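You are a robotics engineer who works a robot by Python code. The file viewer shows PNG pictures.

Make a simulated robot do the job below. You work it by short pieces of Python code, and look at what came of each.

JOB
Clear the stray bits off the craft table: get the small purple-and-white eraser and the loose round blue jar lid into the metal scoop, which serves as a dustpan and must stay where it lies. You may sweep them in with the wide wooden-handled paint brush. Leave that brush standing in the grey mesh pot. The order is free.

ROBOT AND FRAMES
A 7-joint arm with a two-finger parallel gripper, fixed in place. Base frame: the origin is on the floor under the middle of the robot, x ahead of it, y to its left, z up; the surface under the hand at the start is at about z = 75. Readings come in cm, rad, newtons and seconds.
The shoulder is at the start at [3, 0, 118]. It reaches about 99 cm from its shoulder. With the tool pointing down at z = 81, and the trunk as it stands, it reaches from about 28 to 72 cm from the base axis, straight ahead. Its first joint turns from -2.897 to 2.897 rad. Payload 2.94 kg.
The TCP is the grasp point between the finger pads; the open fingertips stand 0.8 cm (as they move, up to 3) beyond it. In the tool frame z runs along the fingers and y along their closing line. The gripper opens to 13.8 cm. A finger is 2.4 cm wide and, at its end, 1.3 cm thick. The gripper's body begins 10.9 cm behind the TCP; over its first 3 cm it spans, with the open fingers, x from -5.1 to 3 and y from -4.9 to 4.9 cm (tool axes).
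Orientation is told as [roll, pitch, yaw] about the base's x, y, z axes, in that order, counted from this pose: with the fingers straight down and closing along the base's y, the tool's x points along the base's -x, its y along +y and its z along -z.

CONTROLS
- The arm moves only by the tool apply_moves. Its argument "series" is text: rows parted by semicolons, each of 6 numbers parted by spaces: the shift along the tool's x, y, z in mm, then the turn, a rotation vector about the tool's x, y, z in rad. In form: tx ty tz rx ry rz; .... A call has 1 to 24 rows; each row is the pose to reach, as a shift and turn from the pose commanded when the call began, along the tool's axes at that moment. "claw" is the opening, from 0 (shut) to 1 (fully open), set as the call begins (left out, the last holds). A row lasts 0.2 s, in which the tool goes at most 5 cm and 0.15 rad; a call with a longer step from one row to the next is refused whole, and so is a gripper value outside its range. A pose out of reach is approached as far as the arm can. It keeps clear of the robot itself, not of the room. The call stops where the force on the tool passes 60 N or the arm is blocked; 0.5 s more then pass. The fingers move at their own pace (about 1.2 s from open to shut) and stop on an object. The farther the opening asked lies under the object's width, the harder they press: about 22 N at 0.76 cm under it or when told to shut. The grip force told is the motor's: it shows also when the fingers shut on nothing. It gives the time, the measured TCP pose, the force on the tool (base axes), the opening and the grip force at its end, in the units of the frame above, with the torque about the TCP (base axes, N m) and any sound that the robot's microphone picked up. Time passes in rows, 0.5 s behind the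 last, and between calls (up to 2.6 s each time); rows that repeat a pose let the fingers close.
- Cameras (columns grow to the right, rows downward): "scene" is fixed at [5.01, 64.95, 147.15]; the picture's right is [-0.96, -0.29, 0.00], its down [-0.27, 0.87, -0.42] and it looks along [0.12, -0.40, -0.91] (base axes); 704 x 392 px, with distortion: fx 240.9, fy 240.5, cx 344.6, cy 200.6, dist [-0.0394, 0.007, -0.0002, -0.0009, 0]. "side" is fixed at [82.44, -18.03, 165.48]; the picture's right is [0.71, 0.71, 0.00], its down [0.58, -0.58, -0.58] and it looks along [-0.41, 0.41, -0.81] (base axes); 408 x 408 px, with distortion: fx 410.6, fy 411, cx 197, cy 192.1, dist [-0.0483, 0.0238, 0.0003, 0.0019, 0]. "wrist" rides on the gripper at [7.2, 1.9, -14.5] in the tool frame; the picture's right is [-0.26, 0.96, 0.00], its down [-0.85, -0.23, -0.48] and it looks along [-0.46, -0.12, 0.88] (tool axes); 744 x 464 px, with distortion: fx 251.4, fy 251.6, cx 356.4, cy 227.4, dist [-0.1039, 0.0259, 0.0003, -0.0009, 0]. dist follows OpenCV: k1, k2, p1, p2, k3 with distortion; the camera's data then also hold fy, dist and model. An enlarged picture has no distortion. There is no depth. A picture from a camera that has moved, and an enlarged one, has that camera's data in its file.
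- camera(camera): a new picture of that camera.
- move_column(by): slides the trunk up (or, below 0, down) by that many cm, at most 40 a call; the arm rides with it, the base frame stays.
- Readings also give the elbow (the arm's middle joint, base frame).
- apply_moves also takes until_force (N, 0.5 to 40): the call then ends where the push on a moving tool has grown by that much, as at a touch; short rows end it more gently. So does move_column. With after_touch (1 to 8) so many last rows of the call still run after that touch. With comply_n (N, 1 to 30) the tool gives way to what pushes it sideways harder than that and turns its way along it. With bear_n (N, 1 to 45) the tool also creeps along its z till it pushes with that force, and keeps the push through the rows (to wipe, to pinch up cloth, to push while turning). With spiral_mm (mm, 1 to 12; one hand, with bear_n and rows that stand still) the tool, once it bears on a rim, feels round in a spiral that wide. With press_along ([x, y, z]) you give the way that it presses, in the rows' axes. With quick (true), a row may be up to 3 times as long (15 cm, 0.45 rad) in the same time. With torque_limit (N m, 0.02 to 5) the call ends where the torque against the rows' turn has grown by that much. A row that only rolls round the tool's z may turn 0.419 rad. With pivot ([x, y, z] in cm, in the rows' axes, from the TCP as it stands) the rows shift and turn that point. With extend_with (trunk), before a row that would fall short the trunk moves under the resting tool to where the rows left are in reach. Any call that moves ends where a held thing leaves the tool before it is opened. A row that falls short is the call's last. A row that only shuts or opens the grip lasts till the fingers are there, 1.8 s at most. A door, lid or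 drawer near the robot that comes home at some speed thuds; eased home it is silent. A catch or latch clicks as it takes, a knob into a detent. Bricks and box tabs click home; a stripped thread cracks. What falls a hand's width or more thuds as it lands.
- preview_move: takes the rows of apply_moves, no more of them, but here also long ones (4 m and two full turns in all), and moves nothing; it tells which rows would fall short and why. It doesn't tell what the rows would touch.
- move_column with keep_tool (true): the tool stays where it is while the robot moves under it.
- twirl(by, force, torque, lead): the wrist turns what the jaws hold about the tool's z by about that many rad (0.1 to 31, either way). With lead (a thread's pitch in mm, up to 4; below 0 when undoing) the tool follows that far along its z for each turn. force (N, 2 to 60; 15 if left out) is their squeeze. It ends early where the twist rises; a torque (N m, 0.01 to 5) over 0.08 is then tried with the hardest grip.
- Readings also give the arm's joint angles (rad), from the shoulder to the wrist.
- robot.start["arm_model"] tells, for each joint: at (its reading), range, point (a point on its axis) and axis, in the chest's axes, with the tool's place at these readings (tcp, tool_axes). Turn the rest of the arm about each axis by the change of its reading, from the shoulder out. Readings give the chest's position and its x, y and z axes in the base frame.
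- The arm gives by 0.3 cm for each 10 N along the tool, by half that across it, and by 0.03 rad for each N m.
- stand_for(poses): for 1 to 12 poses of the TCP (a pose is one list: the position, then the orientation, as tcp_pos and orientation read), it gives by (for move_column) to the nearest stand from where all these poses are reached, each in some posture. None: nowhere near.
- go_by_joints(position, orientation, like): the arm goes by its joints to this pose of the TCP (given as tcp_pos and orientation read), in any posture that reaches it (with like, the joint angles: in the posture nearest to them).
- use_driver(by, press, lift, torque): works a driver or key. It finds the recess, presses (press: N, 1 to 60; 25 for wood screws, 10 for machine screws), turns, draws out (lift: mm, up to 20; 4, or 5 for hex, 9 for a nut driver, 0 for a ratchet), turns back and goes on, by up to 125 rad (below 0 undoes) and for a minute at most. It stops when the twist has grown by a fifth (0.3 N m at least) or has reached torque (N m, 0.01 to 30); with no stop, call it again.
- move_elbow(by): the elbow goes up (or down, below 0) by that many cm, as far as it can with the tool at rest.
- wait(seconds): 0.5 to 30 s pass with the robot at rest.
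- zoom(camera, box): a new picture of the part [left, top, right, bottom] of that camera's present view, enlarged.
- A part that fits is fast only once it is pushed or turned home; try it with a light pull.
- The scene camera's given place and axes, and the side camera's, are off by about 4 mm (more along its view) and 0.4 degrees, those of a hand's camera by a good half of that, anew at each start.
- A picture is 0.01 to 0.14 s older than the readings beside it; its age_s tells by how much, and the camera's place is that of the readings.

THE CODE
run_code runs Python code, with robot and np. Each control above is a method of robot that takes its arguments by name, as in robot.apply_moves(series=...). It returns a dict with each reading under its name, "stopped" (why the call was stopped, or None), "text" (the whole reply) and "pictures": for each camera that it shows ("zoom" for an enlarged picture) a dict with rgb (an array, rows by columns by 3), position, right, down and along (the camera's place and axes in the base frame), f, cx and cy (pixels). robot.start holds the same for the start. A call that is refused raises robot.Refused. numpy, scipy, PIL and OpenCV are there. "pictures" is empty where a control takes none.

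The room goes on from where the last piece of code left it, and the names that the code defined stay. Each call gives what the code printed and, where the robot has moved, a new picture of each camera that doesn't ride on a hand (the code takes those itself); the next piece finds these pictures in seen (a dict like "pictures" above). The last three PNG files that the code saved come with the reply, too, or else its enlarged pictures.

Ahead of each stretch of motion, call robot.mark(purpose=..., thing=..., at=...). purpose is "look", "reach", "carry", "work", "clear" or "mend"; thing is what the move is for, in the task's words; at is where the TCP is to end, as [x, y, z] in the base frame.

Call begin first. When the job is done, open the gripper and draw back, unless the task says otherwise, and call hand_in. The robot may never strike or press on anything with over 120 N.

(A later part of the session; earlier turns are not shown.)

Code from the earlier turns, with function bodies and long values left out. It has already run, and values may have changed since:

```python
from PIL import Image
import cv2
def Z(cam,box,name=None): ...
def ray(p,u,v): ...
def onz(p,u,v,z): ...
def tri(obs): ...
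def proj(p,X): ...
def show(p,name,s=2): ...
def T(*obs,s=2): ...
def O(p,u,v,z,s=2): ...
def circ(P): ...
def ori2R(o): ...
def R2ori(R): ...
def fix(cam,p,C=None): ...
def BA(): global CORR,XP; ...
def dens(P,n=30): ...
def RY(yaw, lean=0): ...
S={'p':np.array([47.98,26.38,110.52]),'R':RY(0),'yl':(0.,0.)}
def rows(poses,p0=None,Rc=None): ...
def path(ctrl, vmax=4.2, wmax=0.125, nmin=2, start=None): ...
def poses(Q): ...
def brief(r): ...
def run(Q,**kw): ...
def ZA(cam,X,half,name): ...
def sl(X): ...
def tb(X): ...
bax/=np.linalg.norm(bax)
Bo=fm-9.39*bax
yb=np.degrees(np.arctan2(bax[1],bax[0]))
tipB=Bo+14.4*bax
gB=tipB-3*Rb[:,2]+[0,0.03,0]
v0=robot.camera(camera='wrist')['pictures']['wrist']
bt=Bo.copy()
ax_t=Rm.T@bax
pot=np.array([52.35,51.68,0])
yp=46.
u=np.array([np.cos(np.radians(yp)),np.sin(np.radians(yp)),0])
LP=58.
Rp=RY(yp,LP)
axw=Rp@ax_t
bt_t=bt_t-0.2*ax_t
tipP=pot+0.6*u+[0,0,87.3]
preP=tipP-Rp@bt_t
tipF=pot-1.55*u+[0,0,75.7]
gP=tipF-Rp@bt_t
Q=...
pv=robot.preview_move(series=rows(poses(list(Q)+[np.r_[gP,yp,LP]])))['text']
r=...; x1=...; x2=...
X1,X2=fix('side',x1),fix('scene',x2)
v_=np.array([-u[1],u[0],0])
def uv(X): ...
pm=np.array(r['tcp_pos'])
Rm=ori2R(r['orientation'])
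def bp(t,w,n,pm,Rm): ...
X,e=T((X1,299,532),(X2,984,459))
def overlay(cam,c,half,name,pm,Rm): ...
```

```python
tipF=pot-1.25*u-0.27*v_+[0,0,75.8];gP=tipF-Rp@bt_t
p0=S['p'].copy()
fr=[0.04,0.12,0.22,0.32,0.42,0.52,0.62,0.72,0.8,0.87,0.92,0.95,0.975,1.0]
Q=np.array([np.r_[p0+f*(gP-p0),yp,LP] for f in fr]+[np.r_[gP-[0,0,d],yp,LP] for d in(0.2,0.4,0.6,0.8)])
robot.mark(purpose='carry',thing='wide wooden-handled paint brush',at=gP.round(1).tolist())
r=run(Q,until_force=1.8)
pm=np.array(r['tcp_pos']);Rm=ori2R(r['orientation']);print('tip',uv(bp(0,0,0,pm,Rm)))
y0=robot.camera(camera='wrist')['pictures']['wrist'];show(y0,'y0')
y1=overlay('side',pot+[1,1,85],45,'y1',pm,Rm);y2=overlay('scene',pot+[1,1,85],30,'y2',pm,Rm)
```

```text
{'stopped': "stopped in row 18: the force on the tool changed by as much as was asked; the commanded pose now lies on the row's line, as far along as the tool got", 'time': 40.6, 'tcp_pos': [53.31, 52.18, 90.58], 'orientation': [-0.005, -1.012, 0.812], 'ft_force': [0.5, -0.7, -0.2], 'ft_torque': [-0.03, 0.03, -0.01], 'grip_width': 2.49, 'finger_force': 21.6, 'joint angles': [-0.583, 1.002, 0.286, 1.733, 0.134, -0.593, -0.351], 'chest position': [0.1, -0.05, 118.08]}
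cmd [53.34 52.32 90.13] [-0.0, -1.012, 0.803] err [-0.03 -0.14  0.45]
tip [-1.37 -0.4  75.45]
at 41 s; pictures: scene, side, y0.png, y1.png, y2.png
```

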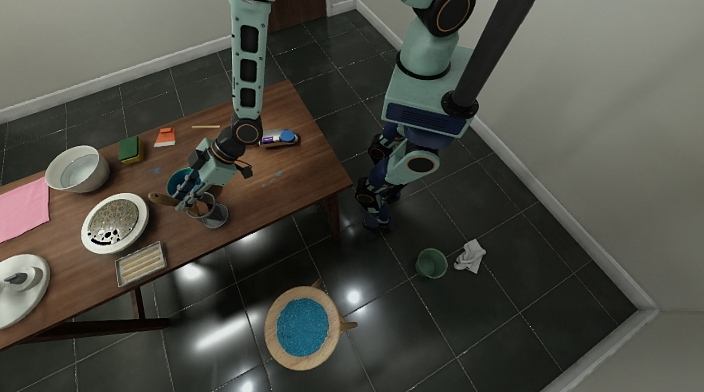

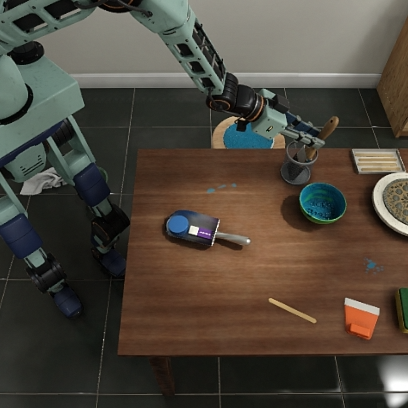

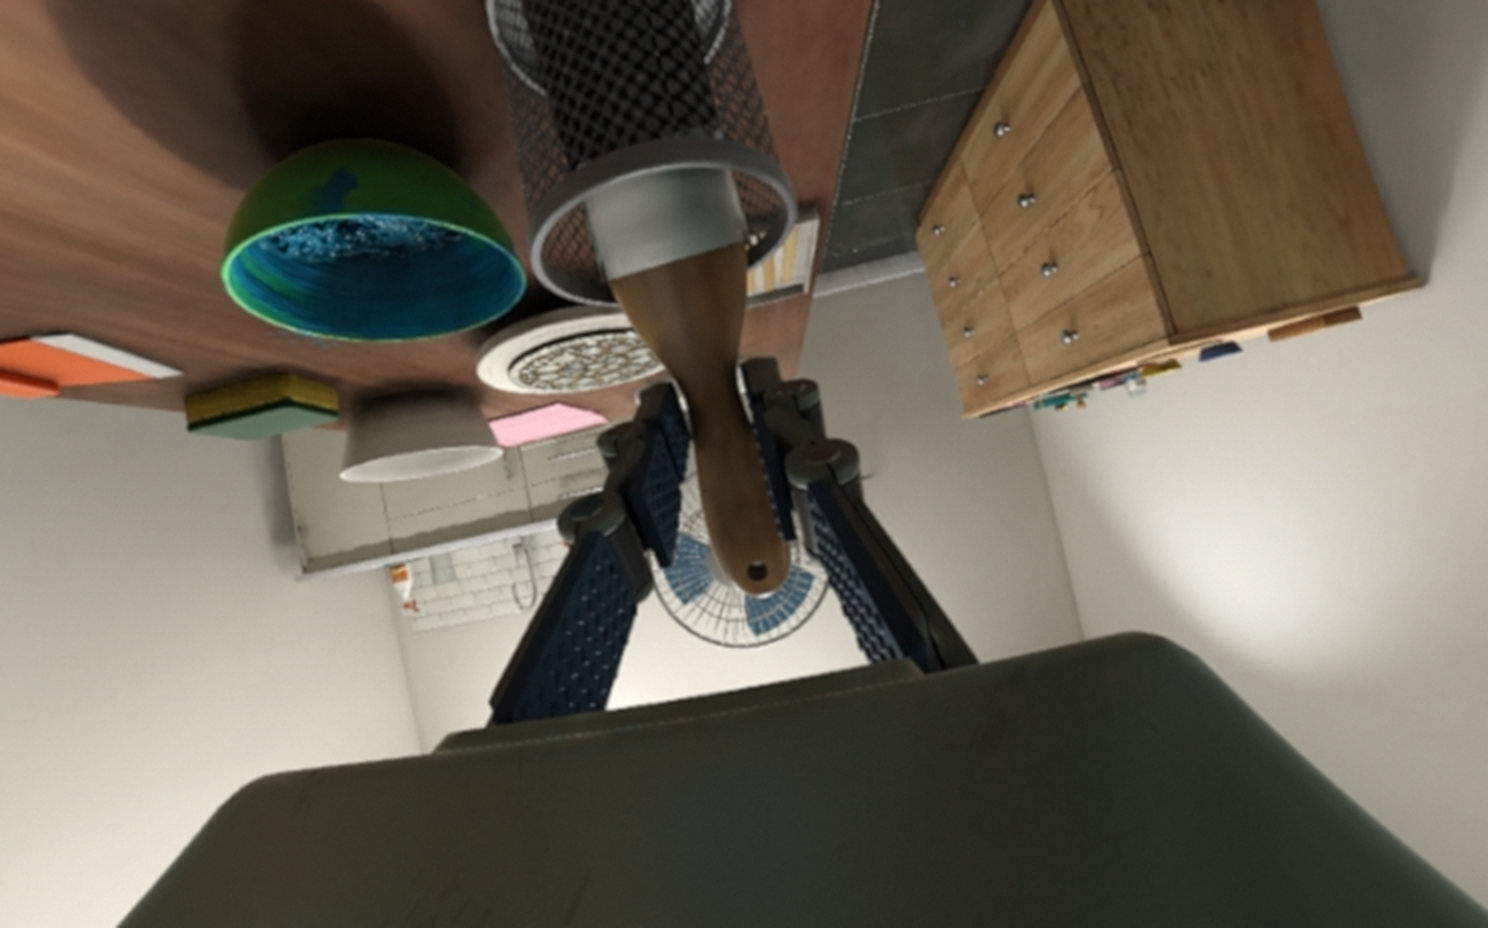

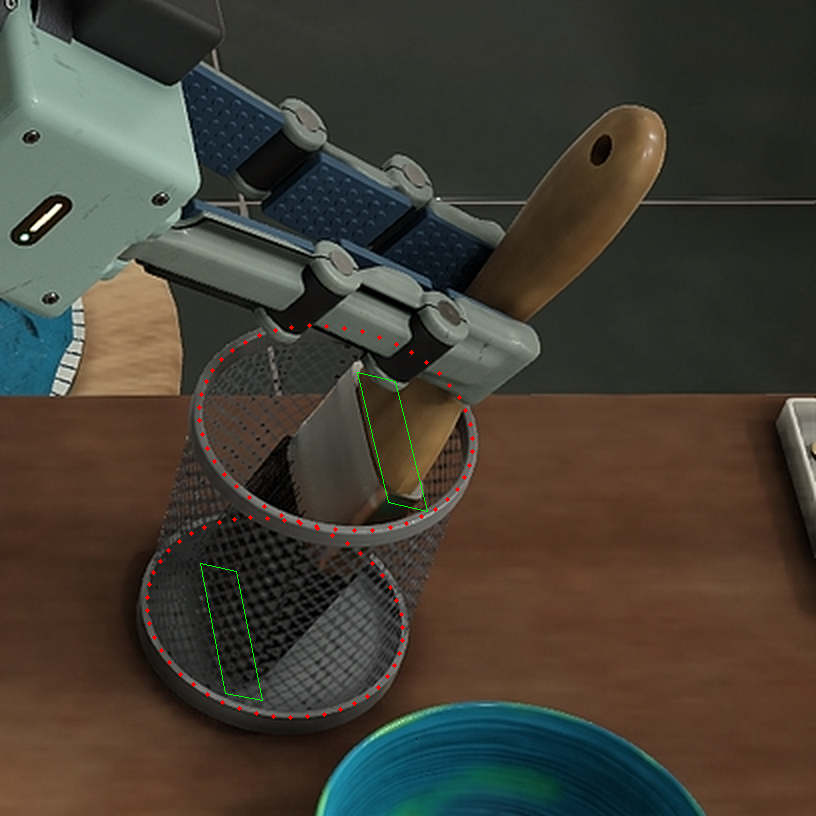

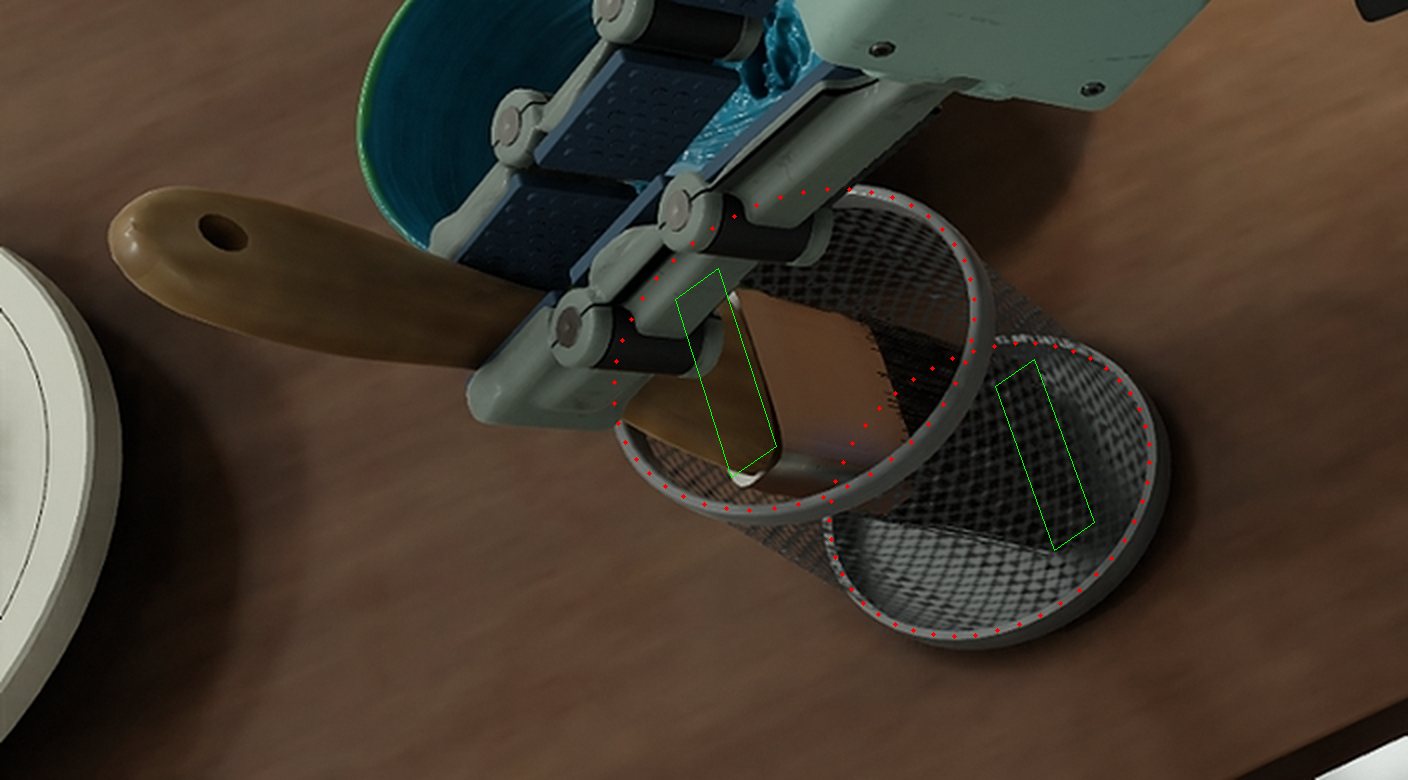

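```python
S['p']=np.array([53.34,52.32,90.55])
end=S['p']-13*Rp[:,2]+[0,0,6]
robot.mark(purpose='clear',thing='wide wooden-handled paint brush',at=end.round(1).tolist())
Q=path([np.r_[S['p']-7*Rp[:,2],yp,LP],np.r_[end,yp,LP]],vmax=3.5)
Q=np.vstack([np.r_[S['p'],yp,LP],Q])
pv=robot.preview_move(series=rows(poses(Q)))['text'];print(pv)
if 'every row is in reach' in pv:
    r=run(Q,claw=1.0)
    ZA('side',pot+[1,1,85],50,'z1');ZA('scene',pot+[1,1,85],34,'z2')
```

```text
every row is in reach
{'stopped': None, 'time': 43.8, 'tcp_pos': [45.73, 44.31, 103.39], 'orientation': [-0.003, -1.011, 0.808], 'ft_force': [-0.4, 0.6, 0.5], 'ft_torque': [-0.01, -0.04, 0.0], 'grip_width': 13.78, 'finger_force': 0.1, 'joint angles': [-0.503, 0.525, 0.344, 2.194, 0.168, -0.576, -0.288], 'chest position': [0.11, -0.04, 118.08]}
cmd [ 45.68  44.39 103.44] [-0.0, -1.012, 0.803] err [ 0.05 -0.08 -0.05]
at 44 s; pictures: scene, side, z1.png, z2.png
```

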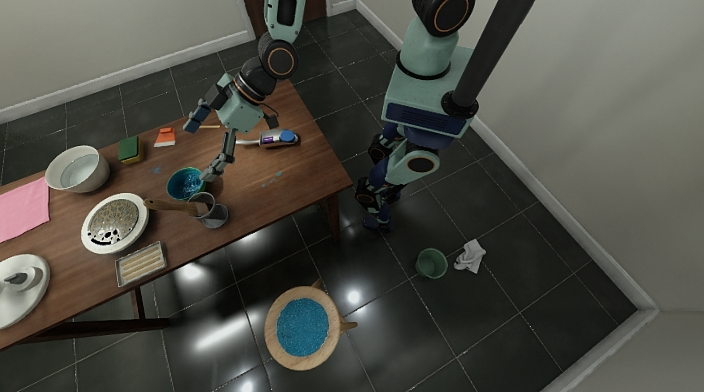

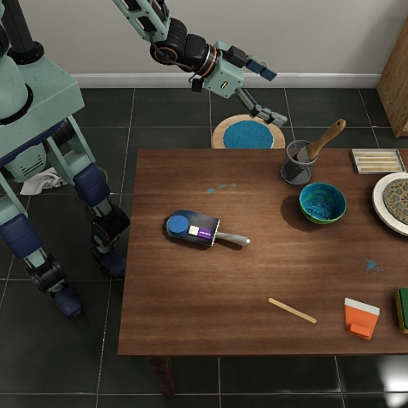

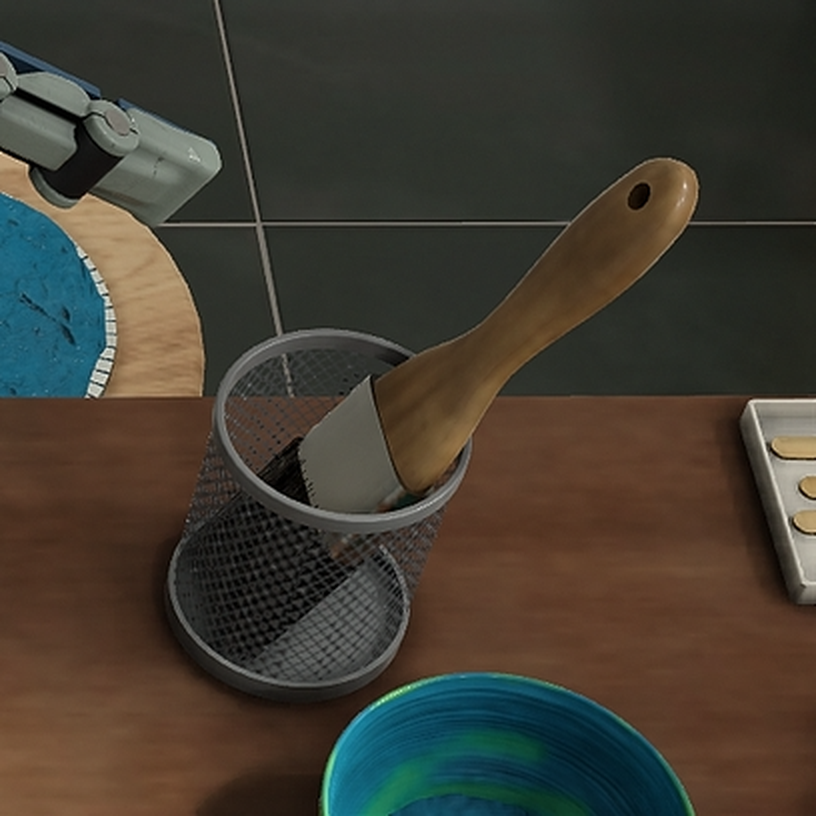

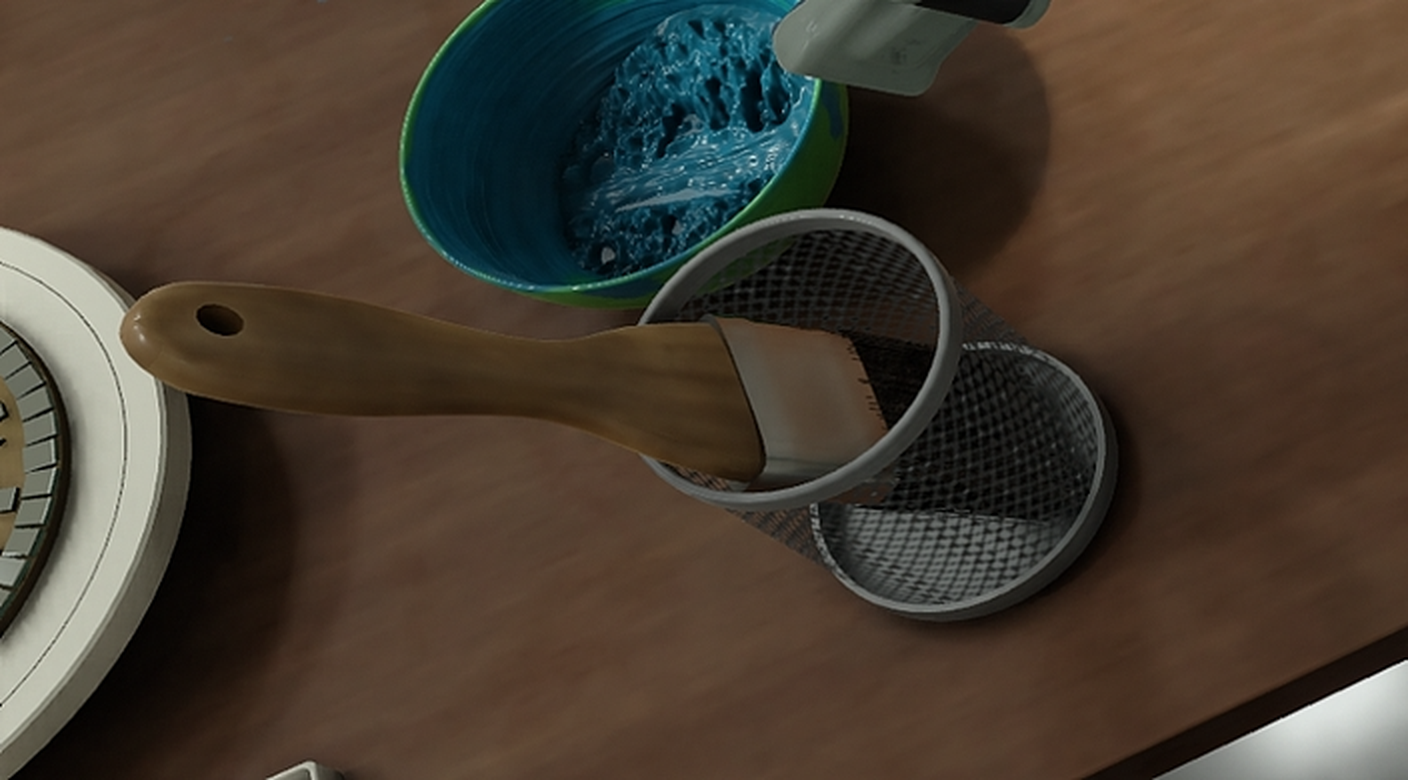

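```python
f1_=ZA('side',pot+[1,1,85],50,'fin1');f2_=ZA('scene',pot+[1,1,85],34,'tmp')
F1,F2=fix('side',f1_),fix('scene',f2_)
h,e=T((F1,639,196),(F2,220,320));m,e2=T((F1,383,432),(F2,745,392));print(uv(h),e,uv(m),e2,'lean',np.degrees(np.arccos((h-m)[2]/np.linalg.norm(h-m))))
print('pot rim',uv(T((F1,344,421),(F2,793,353))[0]))
show(f1_,'fin1')
f3_=Z('side',[158,185,258,275]);show(f3_,'fin2')
a=np.vstack([robot.start['pictures']['scene']['rgb'][60:340,:380],robot.camera(camera='scene')['pictures']['scene']['rgb'][60:340,:380]])
Image.fromarray(a).resize((760,1120),Image.LANCZOS).save('fin3.png')
```

```text
[ 6.88  0.32 94.56] [0.01, 0.01] [ 1.48  0.19 84.04] [0.0, 0.0] lean 27.18377676359973
pot rim [-0.03  0.12 84.67]
at 44 s; pictures: fin1.png, fin2.png, fin3.png
```

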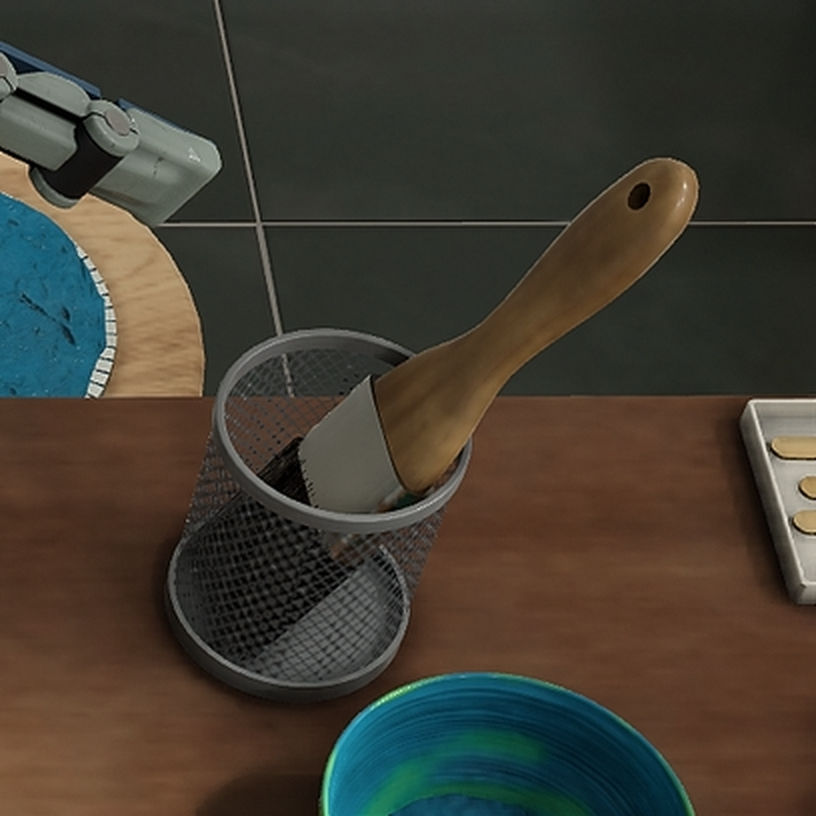

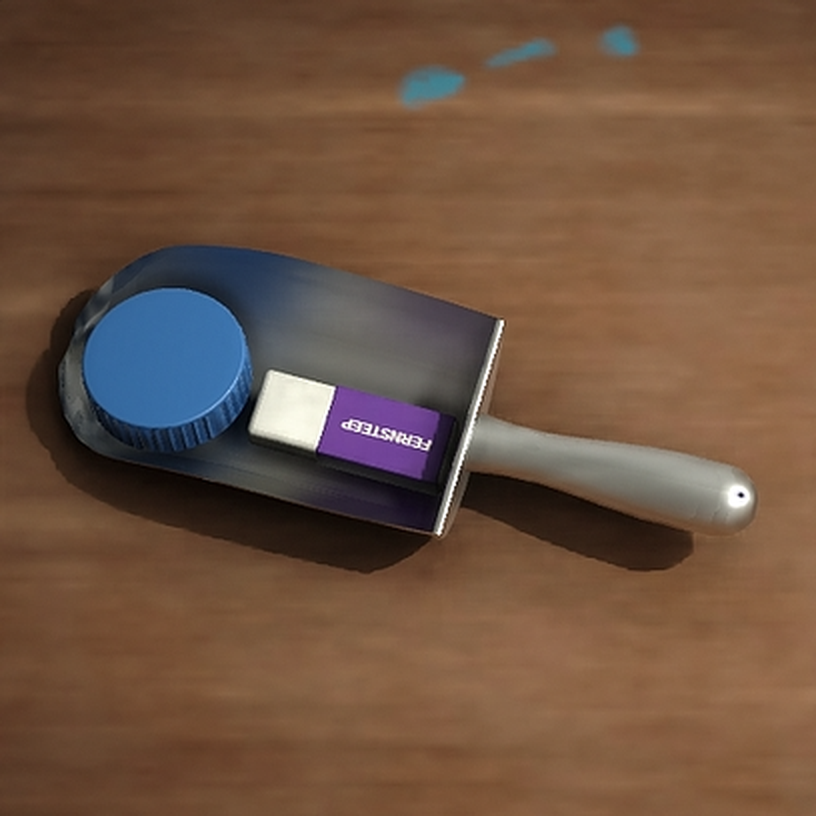

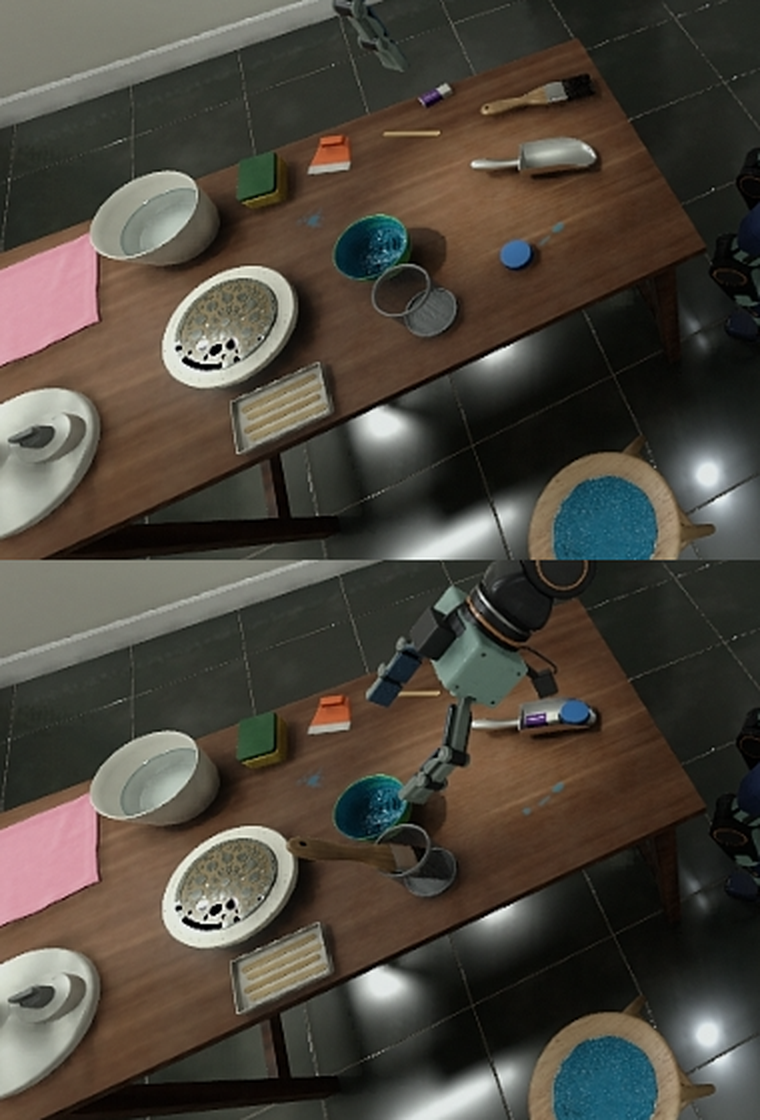

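Request:
hand_in()

```text
Handed in.
```

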